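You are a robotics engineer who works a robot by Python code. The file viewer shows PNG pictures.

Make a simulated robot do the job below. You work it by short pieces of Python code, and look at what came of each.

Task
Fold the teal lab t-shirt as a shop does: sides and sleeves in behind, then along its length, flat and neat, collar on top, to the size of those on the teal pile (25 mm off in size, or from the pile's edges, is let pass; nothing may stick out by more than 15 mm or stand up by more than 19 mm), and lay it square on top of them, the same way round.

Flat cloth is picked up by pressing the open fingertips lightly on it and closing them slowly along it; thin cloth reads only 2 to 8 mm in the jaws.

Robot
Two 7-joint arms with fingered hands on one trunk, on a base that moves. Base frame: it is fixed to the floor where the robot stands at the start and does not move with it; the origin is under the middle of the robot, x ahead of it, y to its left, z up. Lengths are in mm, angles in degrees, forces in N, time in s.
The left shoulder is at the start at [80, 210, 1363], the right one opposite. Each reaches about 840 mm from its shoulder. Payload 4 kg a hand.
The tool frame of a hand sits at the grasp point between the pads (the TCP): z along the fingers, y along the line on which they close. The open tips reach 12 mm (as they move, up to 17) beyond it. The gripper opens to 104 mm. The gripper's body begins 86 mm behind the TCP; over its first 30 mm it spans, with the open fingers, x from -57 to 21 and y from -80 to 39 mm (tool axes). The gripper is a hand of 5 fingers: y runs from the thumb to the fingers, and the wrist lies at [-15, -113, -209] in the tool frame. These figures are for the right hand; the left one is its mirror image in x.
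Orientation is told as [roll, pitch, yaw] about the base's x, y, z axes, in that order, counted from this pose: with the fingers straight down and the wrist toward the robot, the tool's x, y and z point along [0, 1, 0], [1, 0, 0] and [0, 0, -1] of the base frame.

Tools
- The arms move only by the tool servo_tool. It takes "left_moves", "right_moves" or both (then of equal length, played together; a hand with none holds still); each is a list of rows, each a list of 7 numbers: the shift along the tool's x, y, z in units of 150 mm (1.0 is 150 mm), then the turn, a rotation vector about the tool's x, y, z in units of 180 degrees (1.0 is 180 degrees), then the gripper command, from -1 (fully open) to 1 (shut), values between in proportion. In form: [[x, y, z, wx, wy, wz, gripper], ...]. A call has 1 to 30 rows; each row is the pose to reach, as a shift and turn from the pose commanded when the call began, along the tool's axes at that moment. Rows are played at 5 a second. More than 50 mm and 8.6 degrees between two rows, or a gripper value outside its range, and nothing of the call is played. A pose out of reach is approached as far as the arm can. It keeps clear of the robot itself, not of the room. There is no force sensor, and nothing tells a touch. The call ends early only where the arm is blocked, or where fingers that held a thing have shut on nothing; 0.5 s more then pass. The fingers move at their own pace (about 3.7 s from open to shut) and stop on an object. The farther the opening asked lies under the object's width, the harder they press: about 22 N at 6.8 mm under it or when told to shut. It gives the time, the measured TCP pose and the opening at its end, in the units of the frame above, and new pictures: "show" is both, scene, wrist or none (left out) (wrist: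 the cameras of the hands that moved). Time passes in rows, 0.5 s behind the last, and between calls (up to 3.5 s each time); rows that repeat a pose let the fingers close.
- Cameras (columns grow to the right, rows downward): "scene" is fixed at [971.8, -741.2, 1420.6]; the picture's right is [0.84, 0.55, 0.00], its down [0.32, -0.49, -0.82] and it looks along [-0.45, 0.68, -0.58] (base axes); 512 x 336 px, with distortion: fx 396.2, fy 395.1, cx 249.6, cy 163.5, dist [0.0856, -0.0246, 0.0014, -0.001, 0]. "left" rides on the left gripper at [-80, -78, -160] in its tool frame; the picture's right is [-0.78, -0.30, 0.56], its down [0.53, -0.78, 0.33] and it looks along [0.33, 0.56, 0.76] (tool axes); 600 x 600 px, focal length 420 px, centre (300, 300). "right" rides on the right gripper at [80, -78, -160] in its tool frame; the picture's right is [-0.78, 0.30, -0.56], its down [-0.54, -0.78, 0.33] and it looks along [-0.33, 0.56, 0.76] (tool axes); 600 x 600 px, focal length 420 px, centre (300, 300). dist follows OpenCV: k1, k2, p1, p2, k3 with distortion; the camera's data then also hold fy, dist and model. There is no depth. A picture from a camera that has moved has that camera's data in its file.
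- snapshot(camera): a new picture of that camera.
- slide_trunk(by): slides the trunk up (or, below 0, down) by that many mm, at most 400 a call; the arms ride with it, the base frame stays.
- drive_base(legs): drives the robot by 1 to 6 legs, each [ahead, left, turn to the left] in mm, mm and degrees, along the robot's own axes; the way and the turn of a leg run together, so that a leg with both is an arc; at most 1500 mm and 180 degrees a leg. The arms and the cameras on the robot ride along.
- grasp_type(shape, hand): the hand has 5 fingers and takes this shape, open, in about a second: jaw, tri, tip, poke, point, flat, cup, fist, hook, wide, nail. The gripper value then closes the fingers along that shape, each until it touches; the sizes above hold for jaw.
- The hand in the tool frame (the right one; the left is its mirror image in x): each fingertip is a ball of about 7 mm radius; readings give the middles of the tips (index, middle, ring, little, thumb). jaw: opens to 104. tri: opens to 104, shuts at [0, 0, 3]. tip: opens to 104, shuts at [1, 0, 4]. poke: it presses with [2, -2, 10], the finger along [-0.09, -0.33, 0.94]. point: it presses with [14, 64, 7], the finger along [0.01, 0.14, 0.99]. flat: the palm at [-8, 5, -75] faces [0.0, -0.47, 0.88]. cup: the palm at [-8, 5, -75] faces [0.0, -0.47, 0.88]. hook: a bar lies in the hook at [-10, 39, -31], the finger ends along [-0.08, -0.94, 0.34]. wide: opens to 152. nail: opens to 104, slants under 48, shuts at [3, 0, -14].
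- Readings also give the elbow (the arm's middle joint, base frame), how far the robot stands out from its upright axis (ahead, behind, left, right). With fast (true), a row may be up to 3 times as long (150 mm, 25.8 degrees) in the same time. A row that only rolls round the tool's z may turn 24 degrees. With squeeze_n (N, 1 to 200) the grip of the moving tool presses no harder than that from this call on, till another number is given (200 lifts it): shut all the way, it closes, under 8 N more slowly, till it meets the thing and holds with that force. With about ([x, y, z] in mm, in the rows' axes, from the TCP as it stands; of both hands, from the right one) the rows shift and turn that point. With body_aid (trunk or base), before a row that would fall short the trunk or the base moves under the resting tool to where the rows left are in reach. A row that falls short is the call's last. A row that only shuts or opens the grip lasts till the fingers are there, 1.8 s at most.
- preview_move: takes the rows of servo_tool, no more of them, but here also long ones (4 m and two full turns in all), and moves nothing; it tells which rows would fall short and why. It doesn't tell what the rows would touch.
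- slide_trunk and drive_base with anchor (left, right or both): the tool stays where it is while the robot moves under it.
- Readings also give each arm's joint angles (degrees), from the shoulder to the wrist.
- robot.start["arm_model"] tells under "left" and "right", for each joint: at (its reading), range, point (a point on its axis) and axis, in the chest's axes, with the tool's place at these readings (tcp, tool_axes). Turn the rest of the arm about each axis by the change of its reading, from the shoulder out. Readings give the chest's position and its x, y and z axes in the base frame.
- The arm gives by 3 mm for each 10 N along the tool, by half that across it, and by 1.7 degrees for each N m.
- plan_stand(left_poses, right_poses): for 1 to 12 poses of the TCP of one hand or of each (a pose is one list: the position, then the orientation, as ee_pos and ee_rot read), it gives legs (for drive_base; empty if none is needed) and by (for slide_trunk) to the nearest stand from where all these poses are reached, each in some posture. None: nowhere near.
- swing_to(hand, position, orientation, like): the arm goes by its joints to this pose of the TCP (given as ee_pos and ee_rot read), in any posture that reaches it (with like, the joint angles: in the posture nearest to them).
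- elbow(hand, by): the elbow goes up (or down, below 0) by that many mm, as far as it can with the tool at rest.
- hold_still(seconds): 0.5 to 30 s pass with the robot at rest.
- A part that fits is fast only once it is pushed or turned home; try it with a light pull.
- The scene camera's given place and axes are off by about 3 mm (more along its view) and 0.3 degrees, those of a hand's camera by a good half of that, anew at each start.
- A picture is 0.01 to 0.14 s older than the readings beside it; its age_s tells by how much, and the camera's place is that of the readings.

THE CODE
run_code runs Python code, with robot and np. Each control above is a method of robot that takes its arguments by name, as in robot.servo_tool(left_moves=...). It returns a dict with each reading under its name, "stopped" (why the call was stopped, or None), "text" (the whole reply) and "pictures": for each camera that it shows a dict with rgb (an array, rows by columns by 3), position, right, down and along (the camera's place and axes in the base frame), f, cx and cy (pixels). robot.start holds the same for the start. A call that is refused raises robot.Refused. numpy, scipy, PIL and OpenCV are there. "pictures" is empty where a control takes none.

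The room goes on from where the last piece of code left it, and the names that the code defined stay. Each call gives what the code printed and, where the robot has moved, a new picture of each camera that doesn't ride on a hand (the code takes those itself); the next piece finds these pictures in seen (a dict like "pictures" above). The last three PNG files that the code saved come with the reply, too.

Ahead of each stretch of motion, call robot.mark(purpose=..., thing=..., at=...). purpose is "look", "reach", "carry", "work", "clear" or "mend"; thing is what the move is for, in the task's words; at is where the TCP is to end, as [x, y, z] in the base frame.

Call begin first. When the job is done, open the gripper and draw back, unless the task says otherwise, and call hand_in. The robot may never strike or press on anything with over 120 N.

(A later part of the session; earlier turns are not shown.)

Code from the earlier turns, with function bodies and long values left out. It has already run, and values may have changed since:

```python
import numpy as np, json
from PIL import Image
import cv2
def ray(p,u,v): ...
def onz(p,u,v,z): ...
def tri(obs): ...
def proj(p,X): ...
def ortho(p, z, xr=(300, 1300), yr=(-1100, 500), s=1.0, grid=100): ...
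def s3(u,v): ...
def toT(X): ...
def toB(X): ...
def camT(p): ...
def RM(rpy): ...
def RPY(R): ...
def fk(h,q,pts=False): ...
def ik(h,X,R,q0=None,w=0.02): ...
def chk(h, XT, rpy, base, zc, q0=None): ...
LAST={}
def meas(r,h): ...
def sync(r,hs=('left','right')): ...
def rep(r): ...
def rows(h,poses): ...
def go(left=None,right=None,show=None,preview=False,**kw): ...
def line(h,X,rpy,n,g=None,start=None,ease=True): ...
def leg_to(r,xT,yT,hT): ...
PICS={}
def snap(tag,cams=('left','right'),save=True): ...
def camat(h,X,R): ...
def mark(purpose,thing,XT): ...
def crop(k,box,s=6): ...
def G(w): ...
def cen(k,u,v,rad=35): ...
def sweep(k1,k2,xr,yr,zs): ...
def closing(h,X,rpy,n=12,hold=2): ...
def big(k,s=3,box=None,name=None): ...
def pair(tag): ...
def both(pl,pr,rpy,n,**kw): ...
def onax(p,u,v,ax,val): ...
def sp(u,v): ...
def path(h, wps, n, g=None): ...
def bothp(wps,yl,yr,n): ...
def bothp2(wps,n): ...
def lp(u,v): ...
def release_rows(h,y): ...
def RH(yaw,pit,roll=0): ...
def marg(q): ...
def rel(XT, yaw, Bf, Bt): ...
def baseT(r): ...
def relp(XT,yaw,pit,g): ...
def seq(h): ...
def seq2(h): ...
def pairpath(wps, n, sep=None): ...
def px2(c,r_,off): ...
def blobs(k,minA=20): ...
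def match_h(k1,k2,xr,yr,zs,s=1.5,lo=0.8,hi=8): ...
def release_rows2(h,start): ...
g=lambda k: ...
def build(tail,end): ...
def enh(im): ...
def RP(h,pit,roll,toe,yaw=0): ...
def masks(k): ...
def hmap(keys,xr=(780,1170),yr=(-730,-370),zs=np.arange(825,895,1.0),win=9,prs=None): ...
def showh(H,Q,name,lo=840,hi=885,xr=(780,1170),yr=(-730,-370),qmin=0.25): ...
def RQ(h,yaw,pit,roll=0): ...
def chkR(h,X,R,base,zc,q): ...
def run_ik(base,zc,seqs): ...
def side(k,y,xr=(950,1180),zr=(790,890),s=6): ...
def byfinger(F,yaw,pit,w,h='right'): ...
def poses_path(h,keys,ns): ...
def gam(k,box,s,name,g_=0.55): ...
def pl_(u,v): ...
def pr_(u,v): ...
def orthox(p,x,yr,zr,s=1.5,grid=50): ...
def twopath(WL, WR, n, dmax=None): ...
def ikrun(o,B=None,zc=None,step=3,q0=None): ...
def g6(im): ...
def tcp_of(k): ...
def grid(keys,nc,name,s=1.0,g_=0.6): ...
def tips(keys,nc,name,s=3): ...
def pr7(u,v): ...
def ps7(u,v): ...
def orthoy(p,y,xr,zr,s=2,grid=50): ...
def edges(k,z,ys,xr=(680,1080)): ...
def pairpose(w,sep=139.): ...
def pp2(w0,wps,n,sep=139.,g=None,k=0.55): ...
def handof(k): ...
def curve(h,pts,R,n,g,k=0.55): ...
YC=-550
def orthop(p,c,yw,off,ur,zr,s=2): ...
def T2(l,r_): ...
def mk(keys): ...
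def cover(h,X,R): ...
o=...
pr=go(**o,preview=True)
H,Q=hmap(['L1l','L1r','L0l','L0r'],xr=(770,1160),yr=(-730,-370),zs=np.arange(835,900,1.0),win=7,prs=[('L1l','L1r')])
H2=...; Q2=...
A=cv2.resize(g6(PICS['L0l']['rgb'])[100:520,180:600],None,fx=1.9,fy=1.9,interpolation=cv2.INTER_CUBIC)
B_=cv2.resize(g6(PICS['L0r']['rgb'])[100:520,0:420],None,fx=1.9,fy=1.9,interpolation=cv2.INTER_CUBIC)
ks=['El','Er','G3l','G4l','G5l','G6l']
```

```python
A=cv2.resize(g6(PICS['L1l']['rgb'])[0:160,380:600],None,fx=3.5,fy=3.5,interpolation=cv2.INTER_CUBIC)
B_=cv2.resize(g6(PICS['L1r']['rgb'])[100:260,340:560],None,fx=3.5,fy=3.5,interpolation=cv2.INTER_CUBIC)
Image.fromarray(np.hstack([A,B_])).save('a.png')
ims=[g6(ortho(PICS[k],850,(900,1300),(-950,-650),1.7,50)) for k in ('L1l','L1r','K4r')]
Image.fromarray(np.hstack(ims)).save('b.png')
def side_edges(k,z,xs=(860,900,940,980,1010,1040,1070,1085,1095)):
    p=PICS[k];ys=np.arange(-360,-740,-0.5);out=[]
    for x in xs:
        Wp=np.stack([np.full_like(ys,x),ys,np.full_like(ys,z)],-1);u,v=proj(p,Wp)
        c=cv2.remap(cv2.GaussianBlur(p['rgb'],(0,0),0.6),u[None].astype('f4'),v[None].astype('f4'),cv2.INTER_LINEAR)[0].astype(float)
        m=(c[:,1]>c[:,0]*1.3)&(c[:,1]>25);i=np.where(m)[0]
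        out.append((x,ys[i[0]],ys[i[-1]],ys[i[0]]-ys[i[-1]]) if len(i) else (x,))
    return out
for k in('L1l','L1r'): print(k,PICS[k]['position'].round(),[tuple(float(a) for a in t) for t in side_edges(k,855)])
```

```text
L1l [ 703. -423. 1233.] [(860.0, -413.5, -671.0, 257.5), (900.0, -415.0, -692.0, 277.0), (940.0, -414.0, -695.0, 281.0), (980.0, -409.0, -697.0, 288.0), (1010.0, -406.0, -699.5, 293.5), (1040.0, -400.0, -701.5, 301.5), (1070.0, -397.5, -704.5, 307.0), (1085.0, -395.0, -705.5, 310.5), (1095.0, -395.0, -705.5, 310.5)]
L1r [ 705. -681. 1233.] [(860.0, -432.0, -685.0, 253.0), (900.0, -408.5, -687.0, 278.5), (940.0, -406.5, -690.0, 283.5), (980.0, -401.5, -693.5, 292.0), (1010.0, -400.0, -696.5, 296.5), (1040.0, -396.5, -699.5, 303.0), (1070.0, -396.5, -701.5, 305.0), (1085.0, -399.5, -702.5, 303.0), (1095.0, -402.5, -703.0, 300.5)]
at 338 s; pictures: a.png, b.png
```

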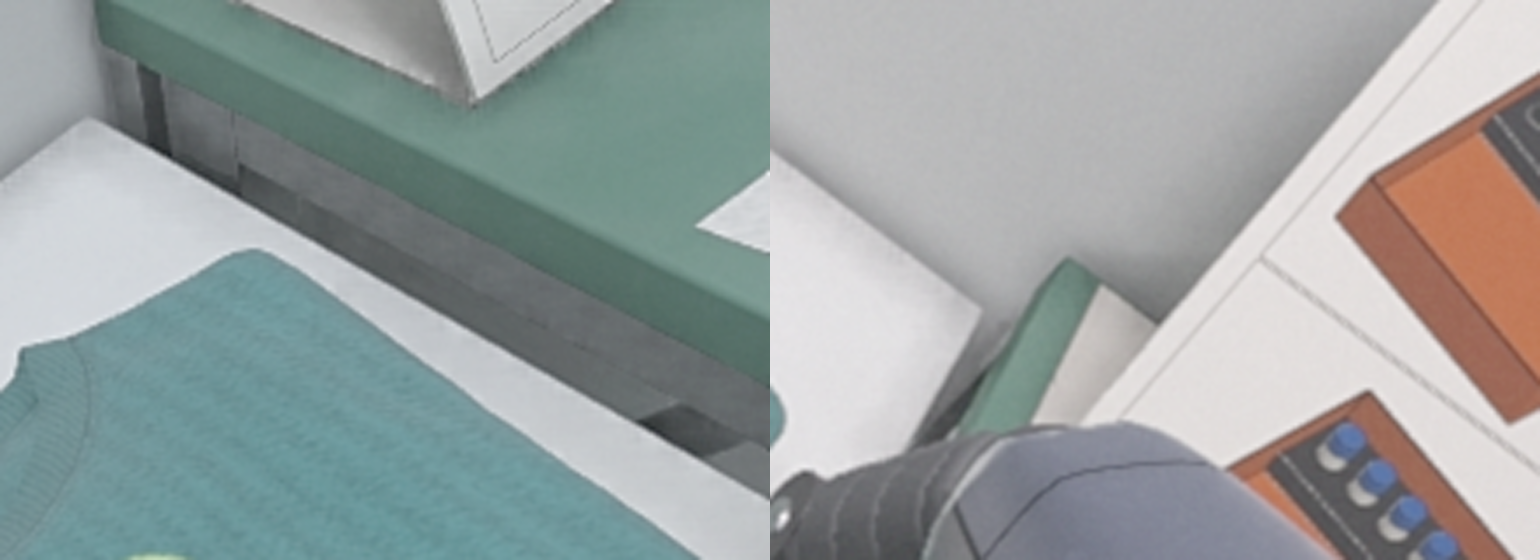

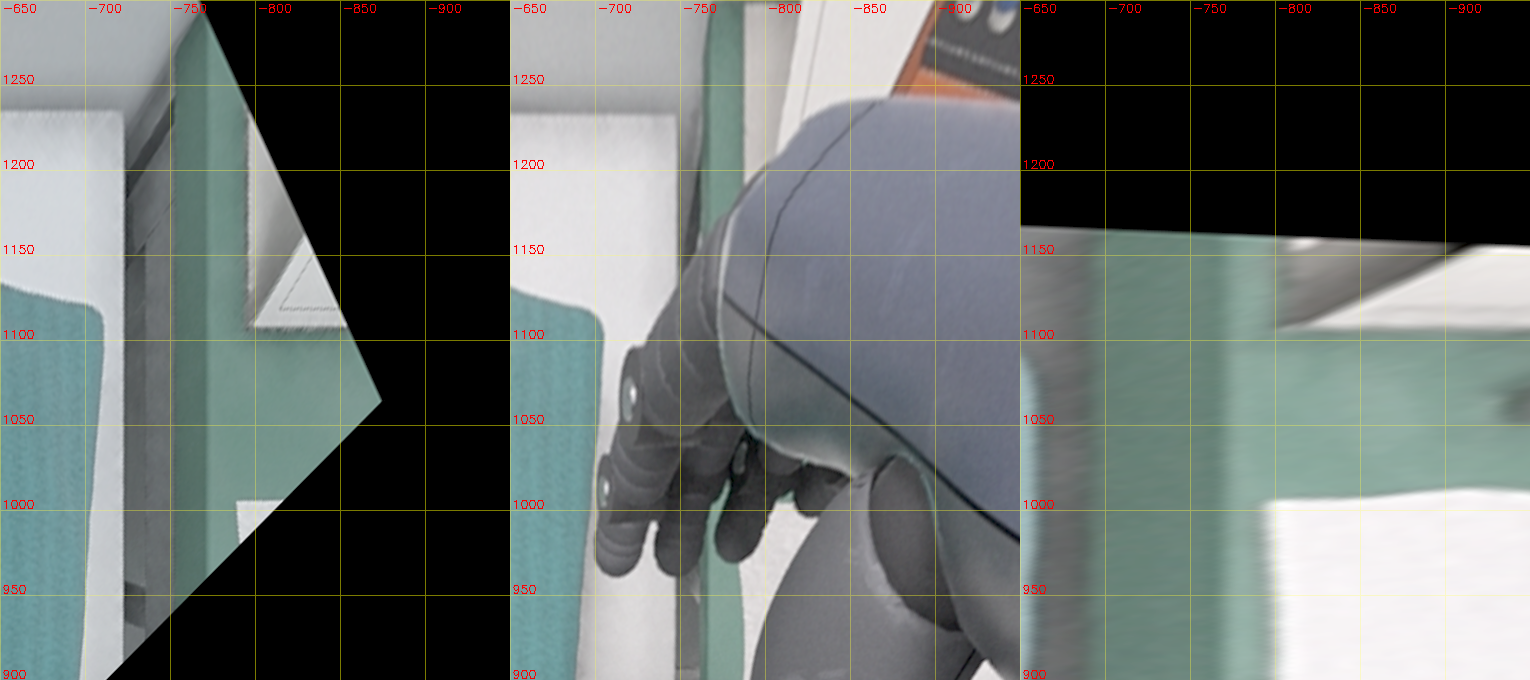

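```python
RLp=RP('left',-1.5,-10,-3);RRp=RP('right',-1.5,-10,-3)
for h,R,X in(('left',RLp,(1045,-409.5,856)),('right',RRp,(1045,-690.5,856))):
    T=np.array(LAST['r'][h+'_fingertips']);T[:4,1]-=8;T[4,1]+=8
    print(h,((R@T.T).T+X).round())
B=baseT(LAST['r'])
for zc in (1363,1300,1263,1230):
  for h,R,Xs in(('left',RLp,[(900,-380,950),(1045,-372,900),(1045,-372,856),(1045,-415,856)]),('right',RRp,[(900,-720,950),(1045,-726,900),(1045,-726,856),(1045,-685,856)])):
    q=np.array(LAST['r'][h+'_joint angles'],float);s=''
    for X in Xs:
        q,e,el=chkR(h,X,R,B,zc,q);s+=' m%d e%.1f'%(marg(q),e)
    print(zc,h,s,q.round(),el.round())
```

```text
left [[1083. -413.  853.]
 [1084. -396.  855.]
 [1083. -380.  863.]
 [1083. -368.  880.]
 [1006. -411.  852.]]
right [[1084. -688.  853.]
 [1084. -704.  855.]
 [1082. -721.  862.]
 [1083. -733.  879.]
 [1004. -688.  851.]]
1363 left  m50 e0.0 m28 e0.0 m12 e0.0 m3 e1.5 [-17.  57.  19.   5. -57. -32.  44.] [ 659. -373. 1185.]
1363 right  m48 e0.0 m31 e0.0 m16 e0.0 m14 e0.0 [ -2.  52. -34.  17.  -3. -33.  32.] [ 651. -720. 1165.]
1300 left  m40 e0.0 m41 e0.0 m32 e0.0 m27 e0.0 [-23.  52.  27.  29. -45. -44.  23.] [ 632. -393. 1101.]
1300 right  m37 e0.0 m43 e0.0 m35 e0.0 m34 e0.0 [  4.  49. -34.  36.  -0. -48.  26.] [ 639. -742. 1091.]
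1263 left  m34 e0.0 m46 e0.0 m40 e0.0 m35 e0.0 [-25.  52.  27.  37. -42. -51.  18.] [ 628. -398. 1063.]
1263 right  m31 e0.0 m48 e0.0 m42 e0.0 m41 e0.0 [  6.  49. -34.  43.   1. -54.  24.] [ 639. -749. 1056.]
1230 left  m29 e0.0 m49 e0.0 m45 e0.0 m40 e0.0 [-26.  52.  26.  43. -39. -56.  14.] [ 629. -402. 1033.]
1230 right  m25 e0.0 m49 e0.0 m47 e0.0 m46 e0.0 [  7.  50. -34.  48.   2. -60.  23.] [ 642. -753. 1027.]
at 338 s; pictures: none, as the robot has not moved
```

```python
mark('mend','teal lab t-shirt',(1045,-690.5,856))
r=robot.slide_trunk(by=-70);sync(r);rep(r)
o={'left':curve('left',[(960,-376,955),(1038,-370,905),(1045,-372,860)],RLp,12,G(64),k=0.5),
   'right':curve('right',[(960,-722,955),(1038,-727,905),(1045,-726,860)],RRp,12,G(64),k=0.5)}
for t in (0.12,0.3,0.5,0.7,0.88,1.0):
    o['left'].append((np.array([1045,-372+t*(-409.5+372),856.]),RLp,G(64)))
    o['right'].append((np.array([1045,-726+t*(-690.5+726),856.]),RRp,G(64)))
pr=go(**o,preview=True)
if 'every row is in reach' in pr['text']:
    r=go(**o)
    snap('L2',('left','right'),save=False)
    Image.fromarray(np.hstack([g6(PICS['L2l']['rgb']),g6(PICS['L2r']['rgb'])])).save('a.png')
```

```text
t 339.5 stopped None base [ 350.1 -502.6] -0.8000000000000007 chest z 1293.2
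  left [ 785.7 -391.5  989.5] [-12.    0.8 -10. ] w 81.8 dcmd [0. 0. 0.] q [-47.6, 12.6, 48.2, 118.9, 7.4, -93.1, -5.4] elb [ 458.3 -344.   998. ]
  right [ 786.4 -711.5  989.5] [12.6  0.8  9.7] w 79.2 dcmd [0. 0. 0.] q [42.0, 13.0, -29.5, 115.8, 28.7, -93.9, -6.8] elb [ 459.1 -755.5  997. ]
every row is in reach
left fingertips at the last pose, as now bent (base frame): [[884.0, -759.0, 852.0], [889.0, -744.0, 855.0], [894.0, -728.0, 862.0], [899.0, -717.0, 879.0], [796.0, -727.0, 851.0]]
right fingertips at the last pose, as now bent (base frame): [[790.0, -1019.0, 853.0], [784.0, -1035.0, 855.0], [777.0, -1049.0, 862.0], [773.0, -1061.0, 879.0], [701.0, -988.0, 851.0]]
t 344.1 stopped None base [ 350.1 -502.6] -0.8000000000000007 chest z 1293.5
  left [1044.1 -408.6  855. ] [ 9.8 -1.8  3.3] w 65.0 dcmd [-0.9  0.9 -1. ] q [-25.5, 49.5, 30.7, 36.0, -44.3, -46.4, 18.4] elb [ 624.3 -399.6 1086. ]
  right [1044.2 -690.2  855.9] [-10.1  -2.   -3.1] w 65.1 dcmd [-0.8  0.3 -0.1] q [6.5, 47.2, -36.0, 41.7, -0.2, -50.7, 26.5] elb [ 635.5 -752.  1078. ]
at 344 s; pictures: scene, a.png
```

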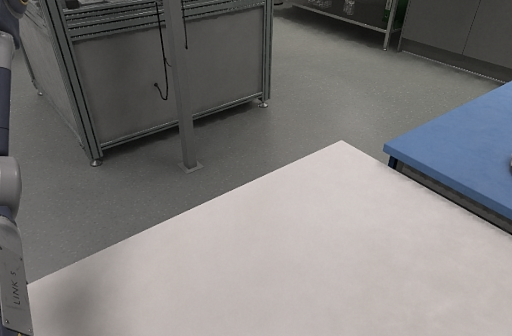

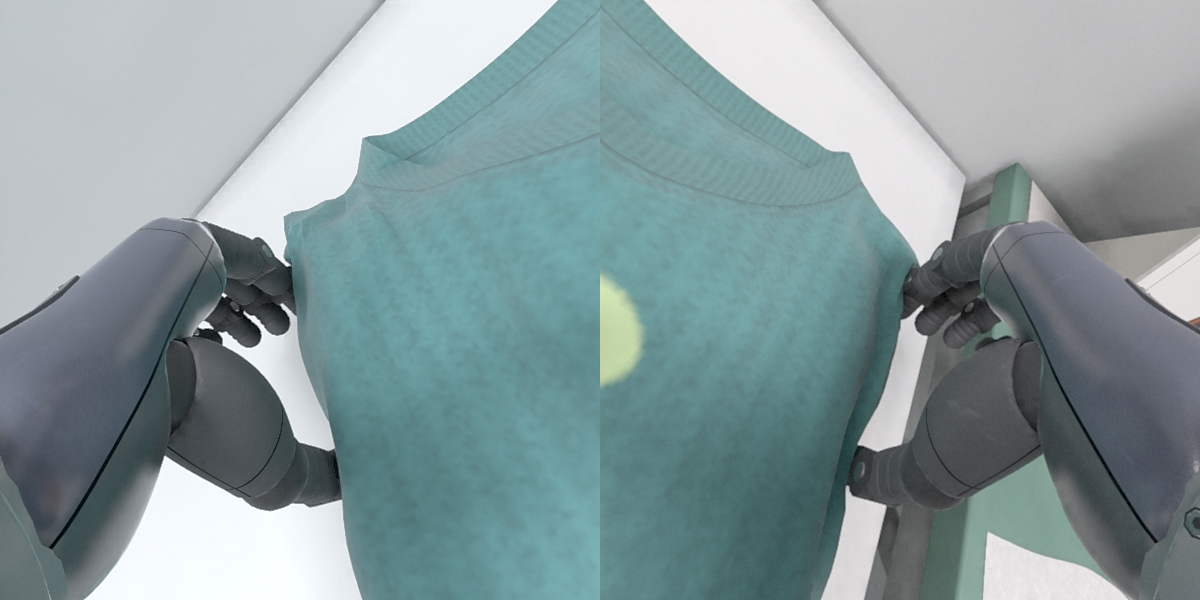

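```python
ims=[g6(ortho(PICS[k],865,(930,1170),(-740,-360),2,25)) for k in ('L2l','L2r')]
ims0=[g6(ortho(PICS[k],865,(930,1170),(-740,-360),2,25)) for k in ('L1l','L1r')]
Image.fromarray(np.vstack([np.hstack(ims),np.hstack(ims0)])).save('a.png')
for k in('L2l','L2r'): print(PICS[k]['position'].round())
```

```text
[ 968. -520.  995.]
[ 968. -578.  997.]
at 344 s; pictures: a.png
```

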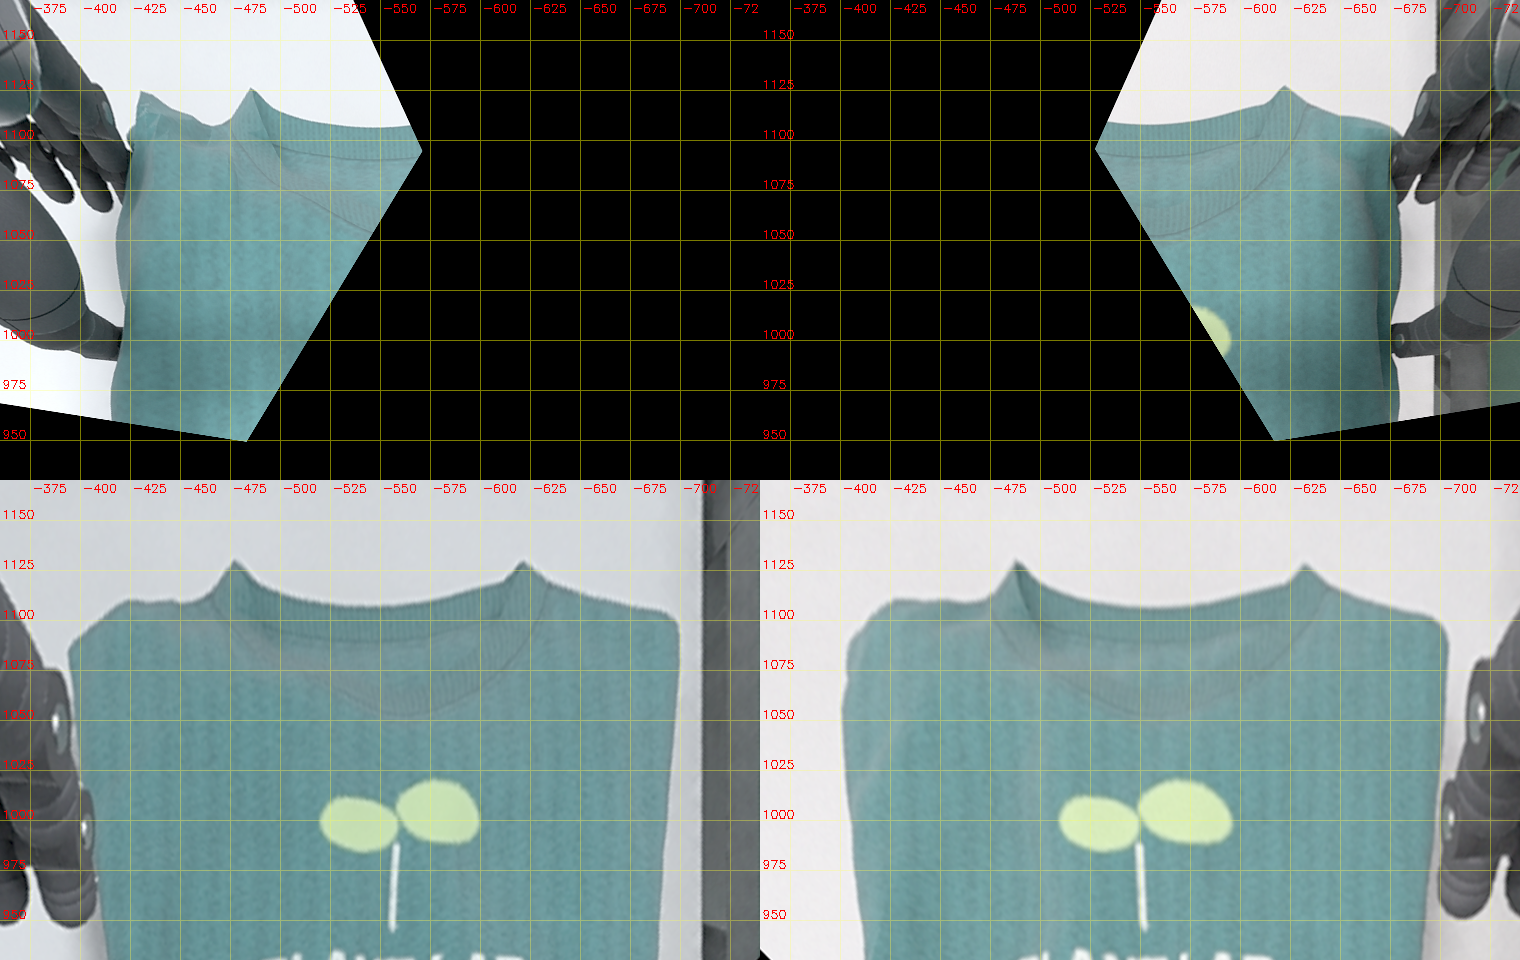

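```python
mark('mend','teal lab t-shirt',(1045,-722,856))
o={'left':line('left',(1045,-376,856),RLp,5),'right':line('right',(1045,-722,856),RRp,5)}
r=go(**o)
snap('L3',('left','right'),save=False)
Image.fromarray(np.hstack([g6(PICS['L3l']['rgb']),g6(PICS['L3r']['rgb'])])).save('a.png')
ims=[g6(ortho(PICS[k],860,(930,1170),(-740,-360),2,25)) for k in ('L3l','L3r')]
ims0=[g6(ortho(PICS[k],860,(930,1170),(-740,-360),2,25)) for k in ('L1l','L1r')]
Image.fromarray(np.vstack([np.hstack(ims),np.hstack(ims0)])).save('b.png')
for k in('L3l','L3r'): print(k,PICS[k]['position'].round(),[tuple(float(a) for a in t) for t in side_edges(k,858,xs=(980,1010,1040,1070,1085,1095))])
```

```text
t 345.6 stopped None base [ 350.1 -502.6] -0.8000000000000007 chest z 1293.5
  left [1043.8 -374.8  855.3] [ 9.8 -1.8  3.3] w 65.0 dcmd [-1.2  1.2 -0.7] q [-23.2, 47.5, 31.7, 39.9, -40.2, -46.3, 11.9] elb [ 621.5 -388.9 1078. ]
  right [1044.6 -722.   856.1] [-10.  -2.  -3.] w 64.5 dcmd [-0.4  0.   0.1] q [10.3, 46.6, -35.2, 42.7, 1.7, -49.6, 21.7] elb [ 629.5 -764.8 1075.9]
L3l [ 967. -486.  995.] [(980.0, -408.0, -466.0, 58.0), (1010.0, -408.0, -484.5, 76.5), (1040.0, -403.5, -502.5, 99.0), (1070.0, -404.0, -520.5, 116.5), (1085.0, -408.0, -529.5, 121.5), (1095.0, -410.0, -536.0, 126.0)]
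L3r [ 968. -611.  997.] [(980.0, -632.5, -739.5, 107.0), (1010.0, -614.0, -689.5, 75.5), (1040.0, -595.5, -739.5, 144.0), (1070.0, -577.0, -739.5, 162.5), (1085.0, -568.0, -689.5, 121.5), (1095.0, -561.5, -691.0, 129.5)]
at 346 s; pictures: scene, a.png, b.png
```

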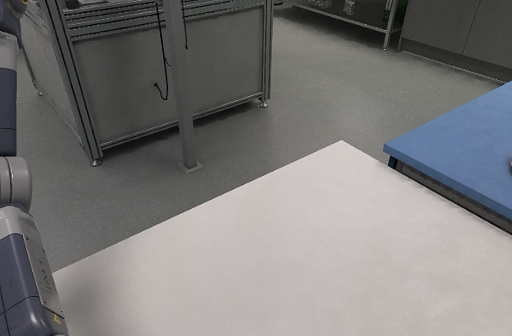

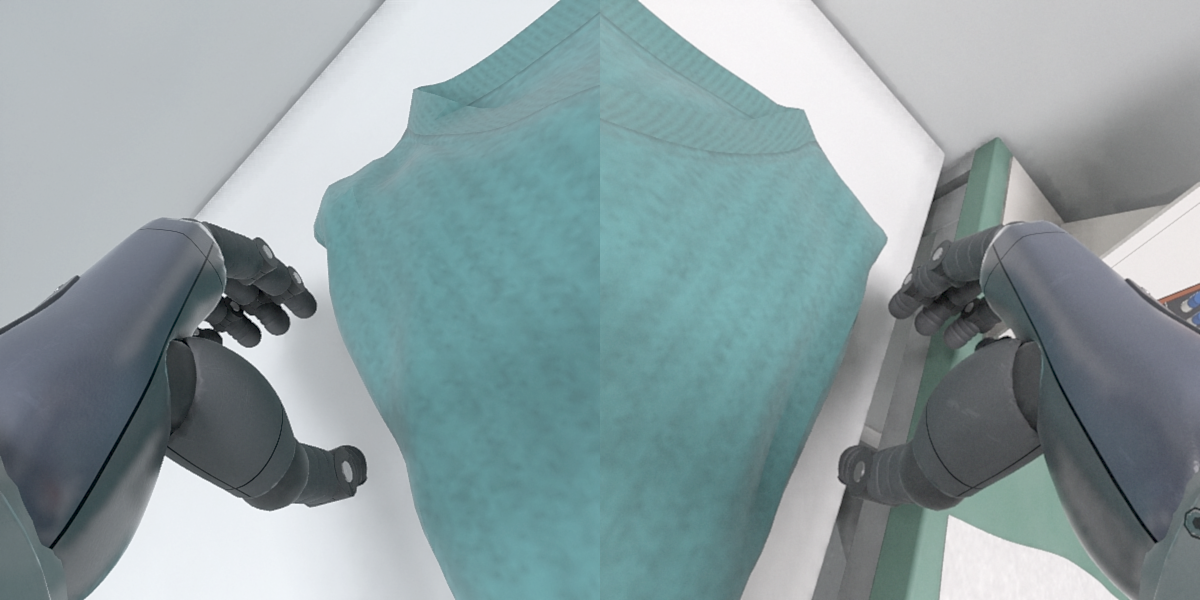

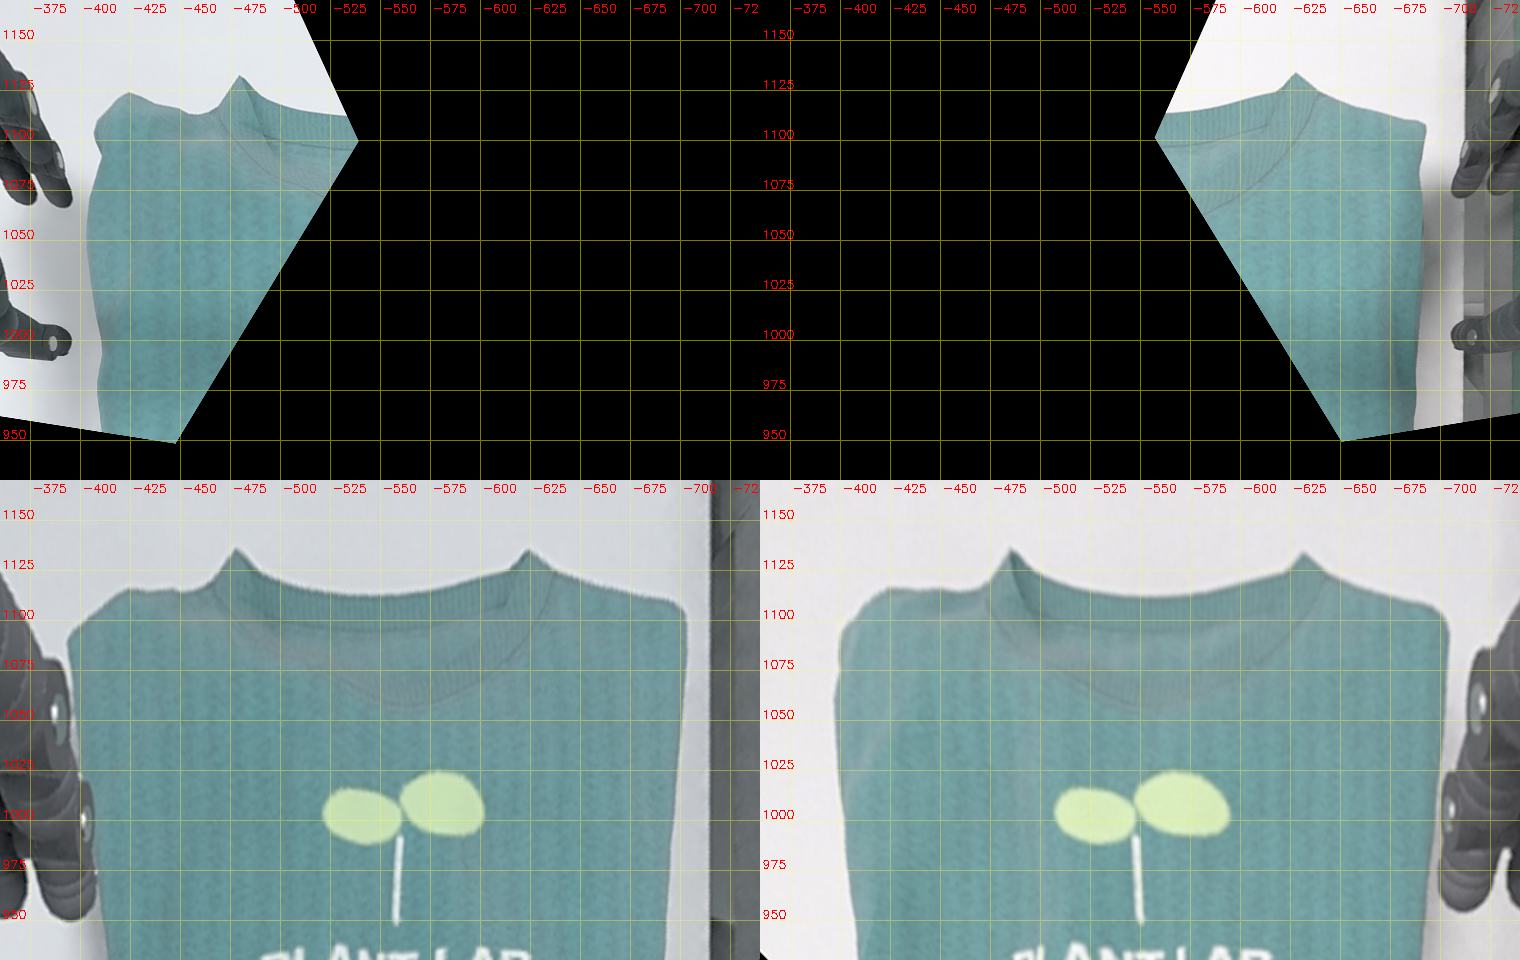

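```python
mark('mend','teal lab t-shirt',(1015,-722,856))
o={'left':line('left',(1015,-376,856),RLp,4),'right':line('right',(1015,-722,856),RRp,4)}
r=go(**o)
snap('L4',('left','right'),save=False)
H,Q=hmap(['L3l','L4l','L3r','L4r'],xr=(920,1160),yr=(-730,-370),zs=np.arange(835,905,1.0),win=5,prs=[('L3l','L4l'),('L3r','L4r')])
def showh2(H,Q,name,lo,hi,xr,yr,qmin=0.3,st=15,s=4):
    im=cv2.applyColorMap(np.clip((H-lo)/(hi-lo)*255,0,255).astype(np.uint8),cv2.COLORMAP_TURBO)[...,::-1].copy();im[Q<qmin]=0
    im=cv2.resize(im,None,fx=s,fy=s,interpolation=cv2.INTER_NEAREST)
    for x in range(int(xr[0])+10,int(xr[1]),st):
        for y in range(int(yr[0])+10,int(yr[1]),st):
            i,j=int(xr[1]-x),int(yr[1]-y)
            if Q[i,j]>=qmin: cv2.putText(im,'%d'%(H[i,j]-800),(int(j*s)-9,int(i*s)+4),0,0.45,(255,255,255),1)
        cv2.putText(im,str(x),(0,int((xr[1]-x)*s)+4),0,0.4,(200,200,200),1)
    for y in range(int(yr[0])+10,int(yr[1]),st): cv2.putText(im,str(y),(int((yr[1]-y)*s)-18,12),0,0.4,(200,200,200),1)
    Image.fromarray(im).save(name)
showh2(H,Q,'a.png',845,890,(920,1160),(-730,-370))
ims=[g6(ortho(PICS[k],860,(900,1170),(-740,-360),2,25)) for k in ('L4l','L4r')]
Image.fromarray(np.hstack(ims)).save('b.png')
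```

```text
t 347.0 stopped None base [ 350.1 -502.6] -0.8000000000000007 chest z 1293.9
  left [1013.7 -375.2  855.1] [ 9.8 -1.8  3.2] w 65.0 dcmd [-1.3  0.8 -0.9] q [-28.6, 41.5, 35.0, 51.0, -37.6, -49.6, 8.9] elb [ 591.  -395.7 1058. ]
  right [1014.4 -722.1  855.5] [-10.1  -2.   -3.1] w 64.5 dcmd [-0.6 -0.1 -0.5] q [14.8, 40.6, -38.1, 53.5, 0.2, -53.8, 22.3] elb [ 602.6 -775.7 1056. ]
at 347 s; pictures: scene, a.png, b.png
```

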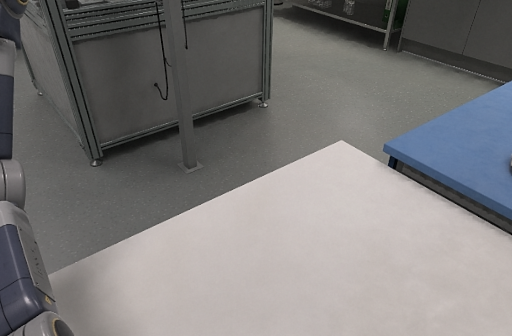

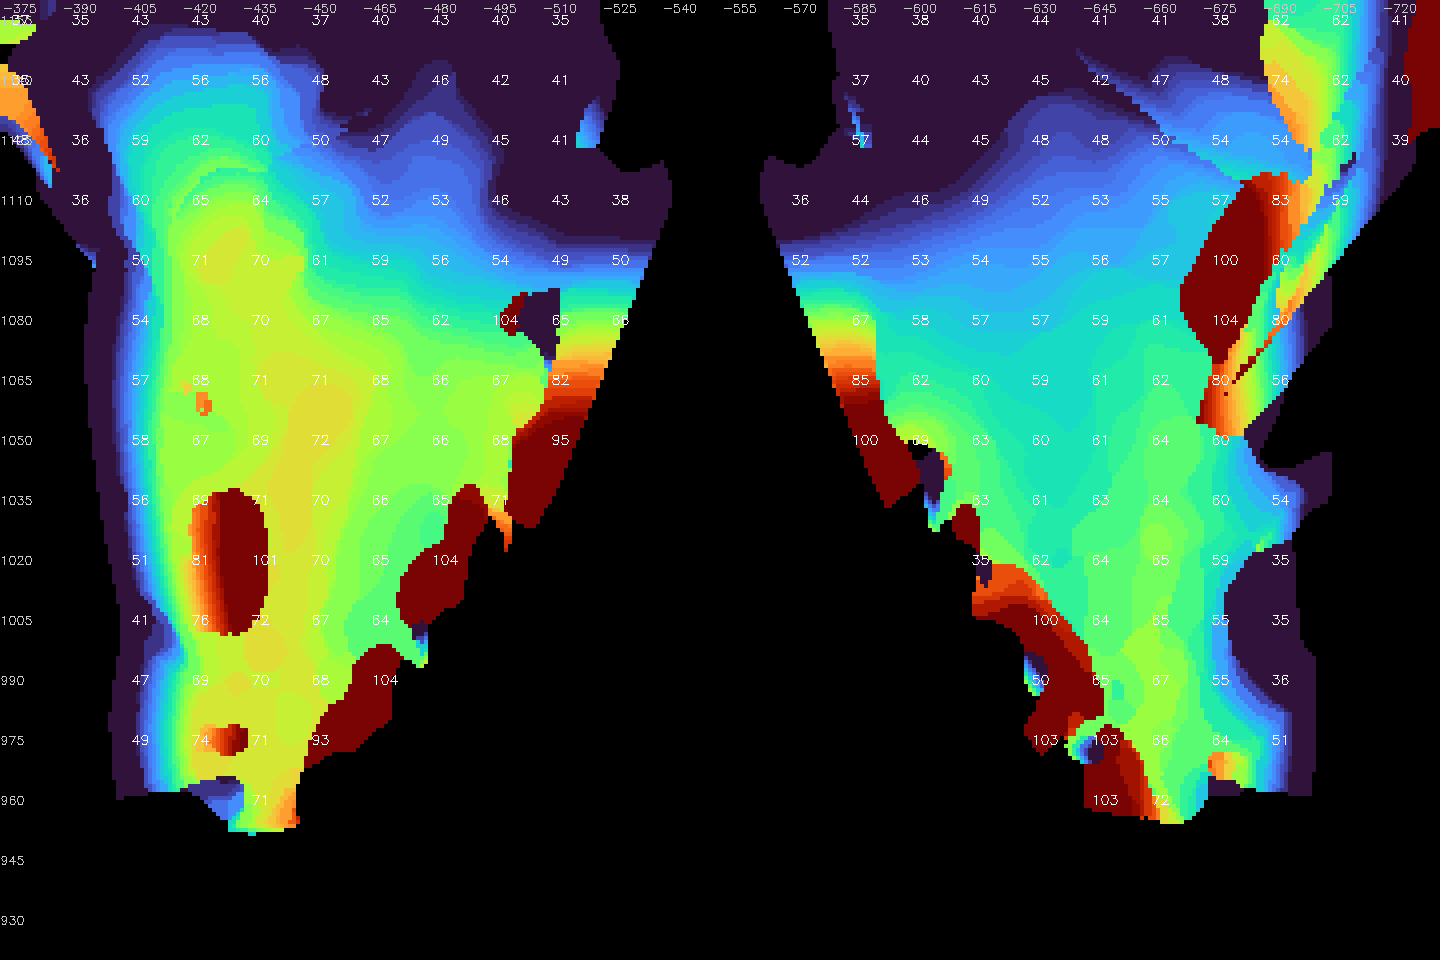

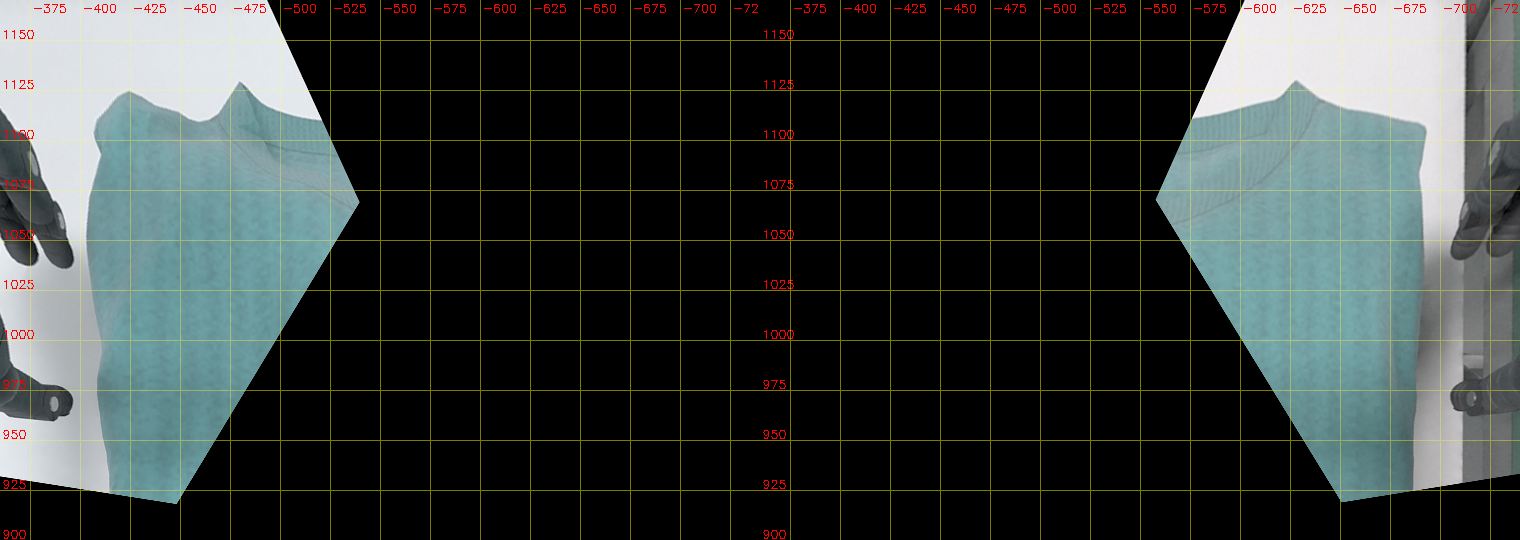

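```python
mark('mend','teal lab t-shirt',(1017,-685,856))
o={'left':[],'right':[]}
for t in (0.15,0.35,0.55,0.72,0.86,0.95,1.0,1.0):
    o['left'].append((np.array([1015+2*t,-376+t*(-417+376),856.3]),RLp,G(64)))
    o['right'].append((np.array([1015+2*t,-722+t*(-685+722),856.]),RRp,G(64)))
for t in (0.1,0.3,0.55,0.8,1.0):
    o['left'].append((np.array([1017,-417+t*(41),856.3]),RLp,G(64)))
    o['right'].append((np.array([1017,-685-t*(37),856.]),RRp,G(64)))
r=go(**o)
snap('L5',('left','right'),save=False)
Image.fromarray(np.hstack([g6(PICS['L5l']['rgb']),g6(PICS['L5r']['rgb'])])).save('a.png')
ims=[g6(ortho(PICS[k],855,(900,1170),(-740,-360),2,25)) for k in ('L5l','L5r')]
ims0=[g6(ortho(PICS[k],855,(900,1170),(-740,-360),2,25)) for k in ('L4l','L4r')]
Image.fromarray(np.vstack([np.hstack(ims),np.hstack(ims0)])).save('b.png')
print(tri([(PICS['L1l'],406,33.5),(PICS['L1r'],400,188)]))
```

```text
t 350.0 stopped None base [ 350.1 -502.6] -0.8000000000000007 chest z 1293.9
  left [1015.2 -374.8  855.2] [ 9.8 -1.8  3.3] w 64.8 dcmd [-1.8  1.2 -1.1] q [-27.9, 41.6, 34.0, 50.5, -37.3, -49.6, 9.2] elb [ 592.5 -394.1 1059. ]
  right [1016.3 -722.2  855.4] [-10.   -2.   -3.1] w 64.5 dcmd [-0.7 -0.2 -0.6] q [14.2, 40.8, -37.2, 52.8, 0.0, -53.5, 22.0] elb [ 603.8 -773.1 1056. ]
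(array([1287.6, -753.7,  809.5]), [0.2, 0.2])
at 350 s; pictures: scene, a.png, b.png
```

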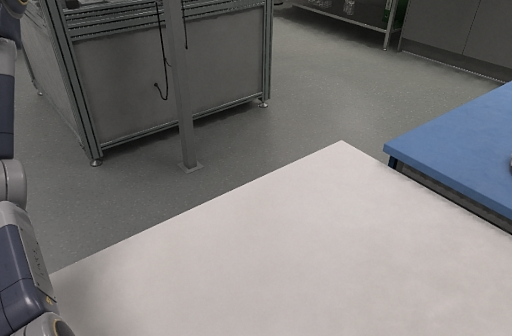

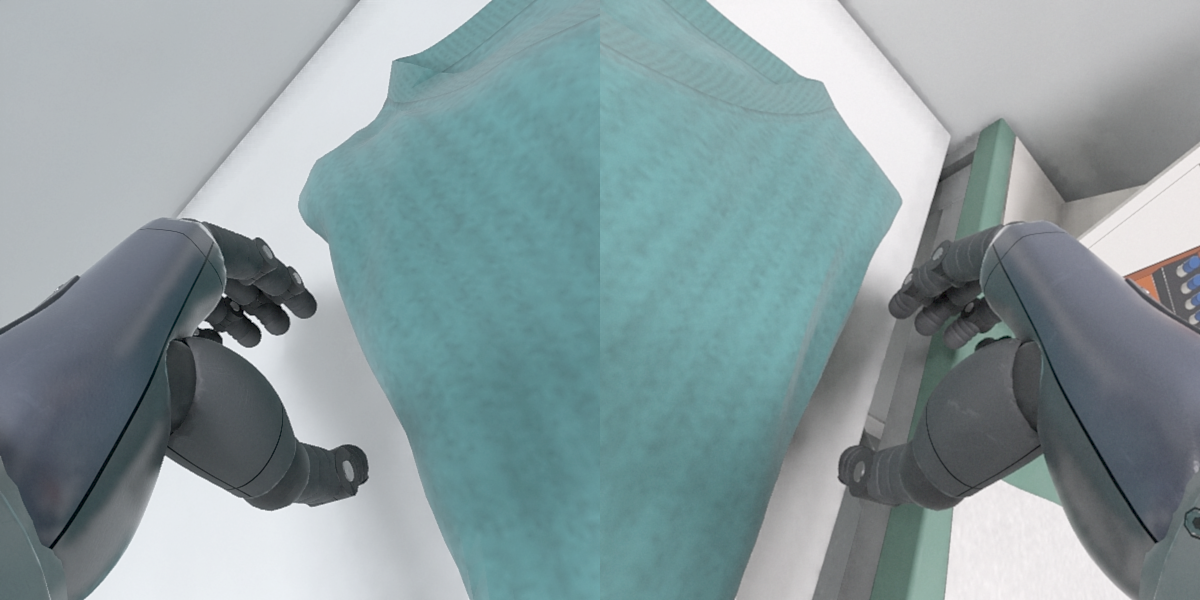

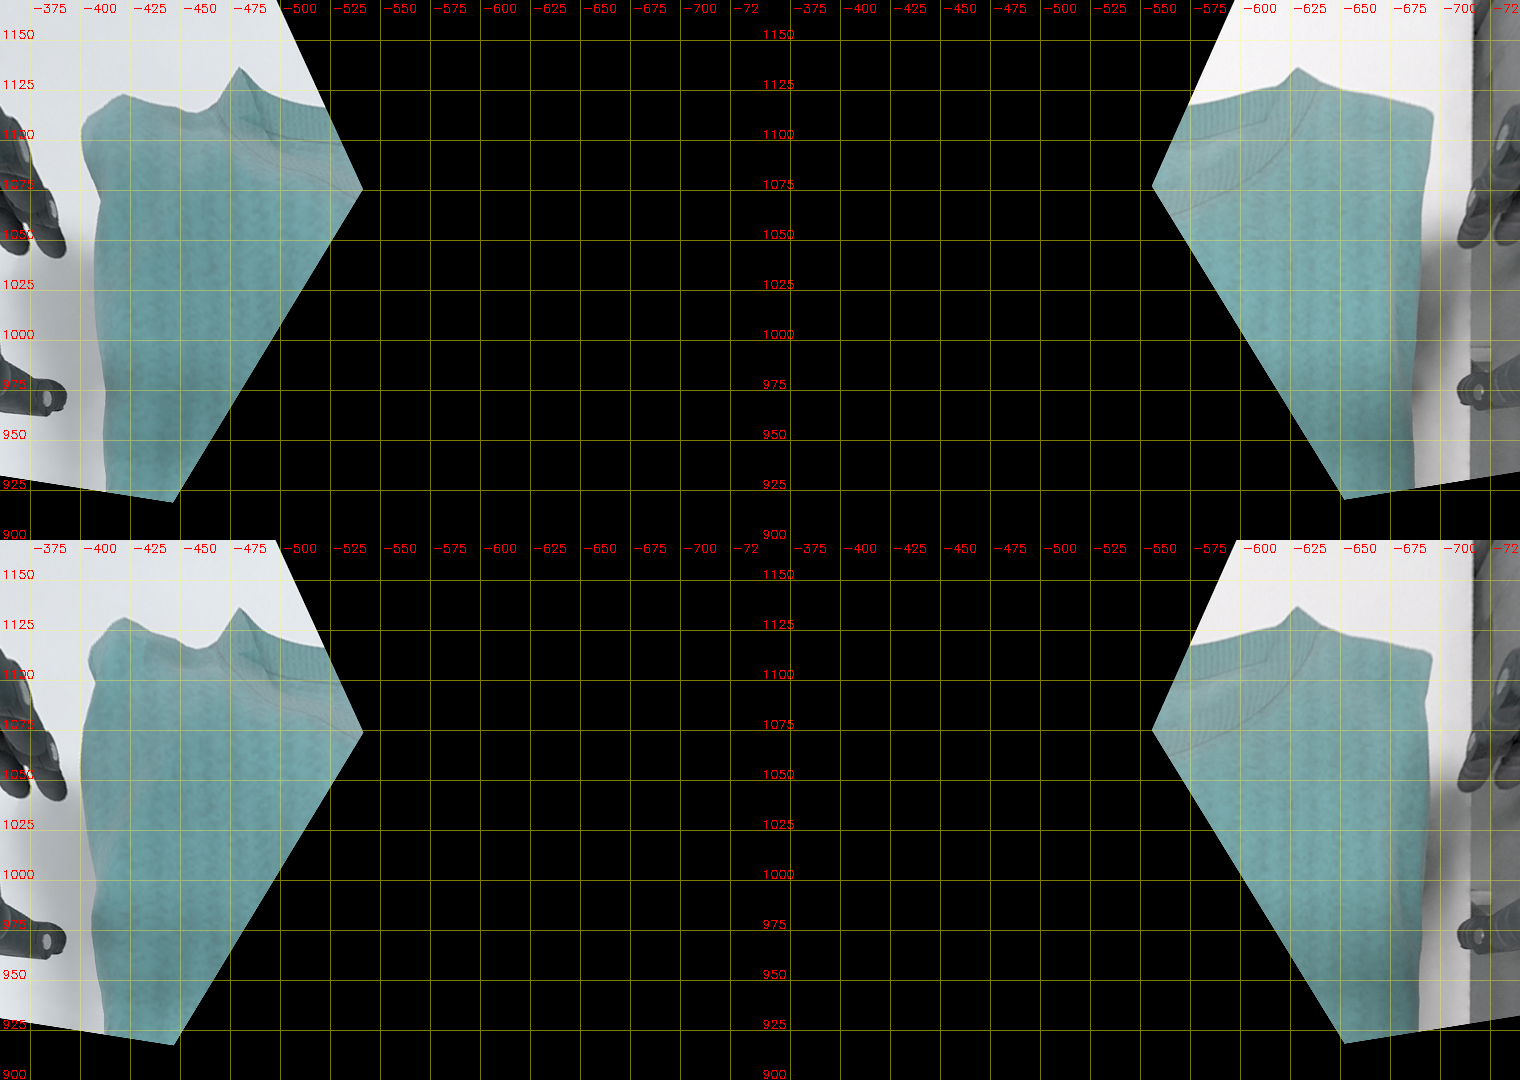

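```python
RL2=RP('left',1,-10,-3);RR2=RP('right',1,-10,-3)
mark('mend','teal lab t-shirt',(1059,-686,854))
o={'left':line('left',(1057,-374,854.5),RL2,4),'right':line('right',(1059,-722,854.5),RR2,4)}
for t in (0.15,0.35,0.55,0.72,0.86,0.95,1.0,1.0):
    o['left'].append((np.array([1058,-374+t*(-417+374),854.5]),RL2,G(64)))
    o['right'].append((np.array([1060,-722+t*(-686+722),854.5]),RR2,G(64)))
for t in (0.1,0.3,0.55,0.8,1.0):
    o['left'].append((np.array([1058,-417+t*(41),854.5]),RL2,G(64)))
    o['right'].append((np.array([1060,-686-t*(35),854.5]),RR2,G(64)))
ikrun(o,step=11)
pr=go(**o,preview=True)
if 'every row is in reach' in pr['text']:
    r=go(**o)
    snap('L6',('left','right'),save=False)
    Image.fromarray(np.hstack([g6(PICS['L6l']['rgb']),g6(PICS['L6r']['rgb'])])).save('a.png')
    ims=[g6(ortho(PICS[k],855,(900,1170),(-740,-360),2,25)) for k in ('L6l','L6r')]
    Image.fromarray(np.hstack(ims)).save('b.png')
```

```text
left [1025. -376.  856.] [-25.  45.  33.  44. -40. -48.  11.] 0.0 [ 607. -391. 1072.] 42
left [1058. -417.  854.] [-20.  59.  28.  18. -49. -44.  25.] 0.0 [ 658. -390. 1123.] 16
left [1058. -376.  854.] [-18.  55.  31.  25. -45. -44.  16.] 0.0 [ 651. -380. 1110.] 23
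right [1026. -722.  856.] [ 12.  45. -36.  46.   2. -51.  21.] 0.0 [ 616. -768. 1070.] 44
right [1060. -686.  854.] [  1.  55. -35.  26.   5. -46.  24.] 0.0 [ 662. -733. 1111.] 24
right [1060. -721.  854.] [  6.  55. -35.  27.   7. -45.  19.] 0.0 [ 657. -750. 1108.] 25
every row is in reach
left fingertips at the last pose, as now bent (base frame): [[900.0, -730.0, 849.0], [906.0, -715.0, 851.0], [911.0, -700.0, 858.0], [916.0, -687.0, 873.0], [827.0, -702.0, 851.0]]
right fingertips at the last pose, as now bent (base frame): [[787.0, -1050.0, 849.0], [780.0, -1065.0, 852.0], [775.0, -1080.0, 859.0], [767.0, -1089.0, 872.0], [712.0, -1024.0, 852.0]]
t 353.8 stopped None base [ 350.1 -502.6] -0.8000000000000007 chest z 1293.9
  left [1056.7 -374.6  853.2] [9.8 0.5 3.3] w 64.8 dcmd [-1.3  1.4 -1.3] q [-19.7, 52.7, 30.6, 30.7, -42.3, -45.7, 13.7] elb [ 645.1 -383.5 1099. ]
  right [1059.5 -720.5  853.7] [-10.    0.5  -3.1] w 65.0 dcmd [-0.5  0.5 -0.8] q [6.8, 52.3, -34.1, 32.5, 5.0, -47.8, 20.0] elb [ 652.7 -755.3 1097. ]
at 354 s; pictures: scene, a.png, b.png
```

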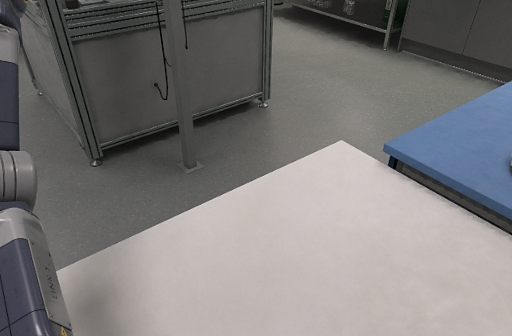

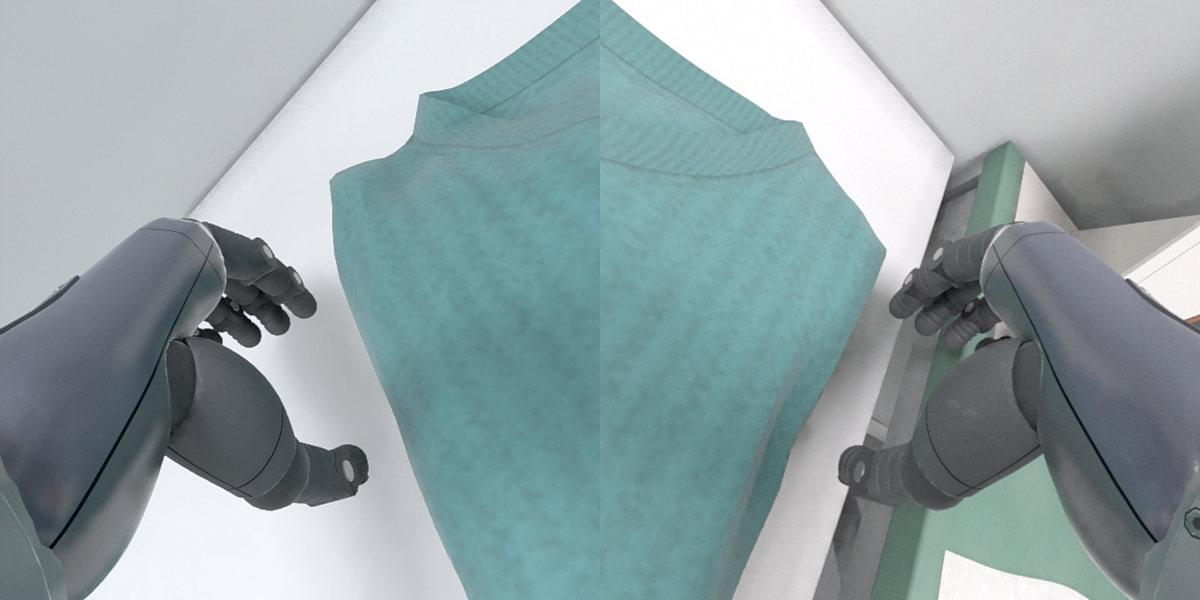

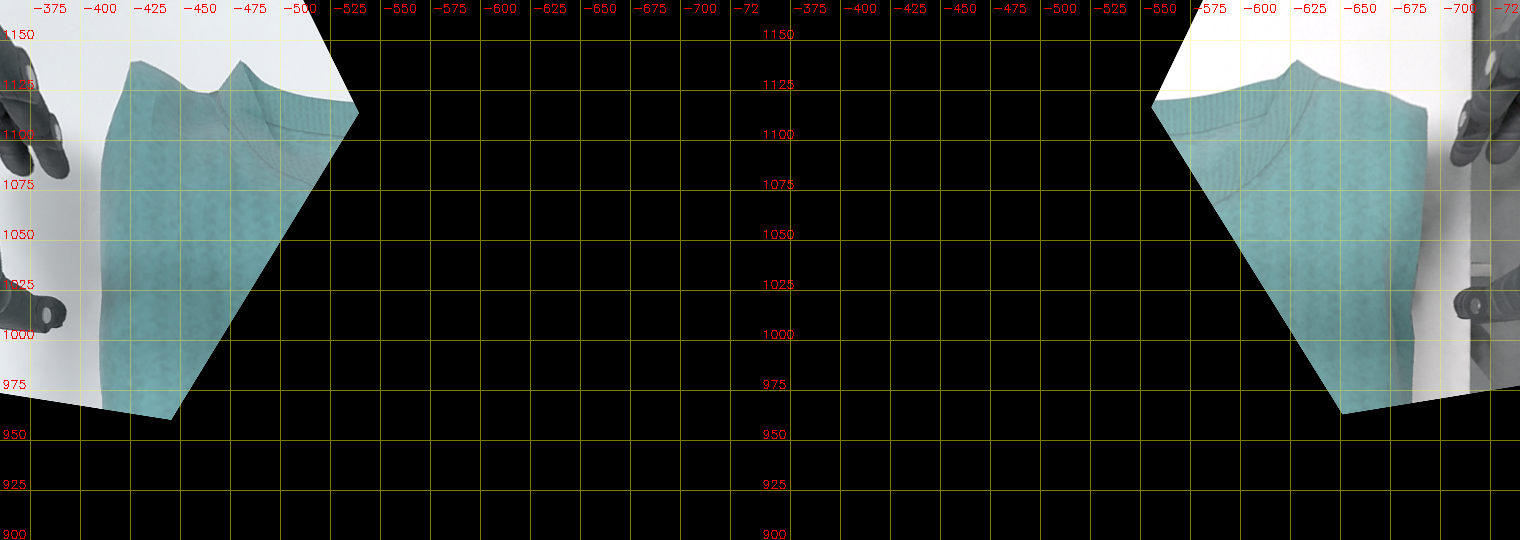

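```python
o={'left':curve('left',[(1045,-368,905),(960,-375,985),(860,YC+165,1020)],RP('left',3,12,10),12,G(80)),
   'right':curve('right',[(1045,-724,905),(960,-722,985),(860,YC-165,1020)],RP('right',3,12,10),12,G(80))}
pr=go(**o,preview=True)
if 'every row is in reach' in pr['text']:
    mark('clear','teal lab t-shirt',(860,YC-165,1020))
    r=go(**o)
    snap('L7',('left','right'),save=False)
    Image.fromarray(np.hstack([g6(PICS['L7l']['rgb']),g6(PICS['L7r']['rgb'])])).save('a.png')
    ims=[g6(ortho(PICS[k],858,(740,1180),(-740,-360),1.9,50)) for k in ('L7l','L7r')]
    Image.fromarray(np.hstack(ims)).save('b.png')
    H,Q=hmap(['L6l','L7l','L6r','L7r'],xr=(790,1160),yr=(-730,-370),zs=np.arange(835,905,1.0),win=5,prs=[('L6l','L7l'),('L6r','L7r'),('L7l','L7r')])
    showh2(H,Q,'c.png',845,890,(790,1160),(-730,-370),st=20,s=3)
```

```text
every row is in reach
left fingertips at the last pose, as now bent (base frame): [[706.0, -680.0, 1017.0], [715.0, -666.0, 1013.0], [724.0, -652.0, 1013.0], [734.0, -636.0, 1022.0], [641.0, -636.0, 1018.0]]
right fingertips at the last pose, as now bent (base frame): [[602.0, -966.0, 1017.0], [600.0, -982.0, 1013.0], [597.0, -999.0, 1013.0], [591.0, -1013.0, 1022.0], [524.0, -958.0, 1018.0]]
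t 356.8 stopped None base [ 350.1 -502.6] -0.8000000000000007 chest z 1292.8
  left [ 859.2 -384.4 1019.9] [-12.3   1.2  -9.5] w 81.3 dcmd [-0.8  0.6 -0.1] q [-39.3, 34.2, 48.8, 105.5, -3.8, -97.2, -17.5] elb [ 545.1 -407.1 1037. ]
  right [ 859.3 -715.2 1019.5] [12.   1.2  9.8] w 79.2 dcmd [-0.7 -0.2 -0.5] q [33.1, 29.8, -26.5, 102.4, 31.6, -93.5, 0.1] elb [ 535.5 -795.8 1024. ]
at 357 s; pictures: scene, a.png, b.png, c.png
```

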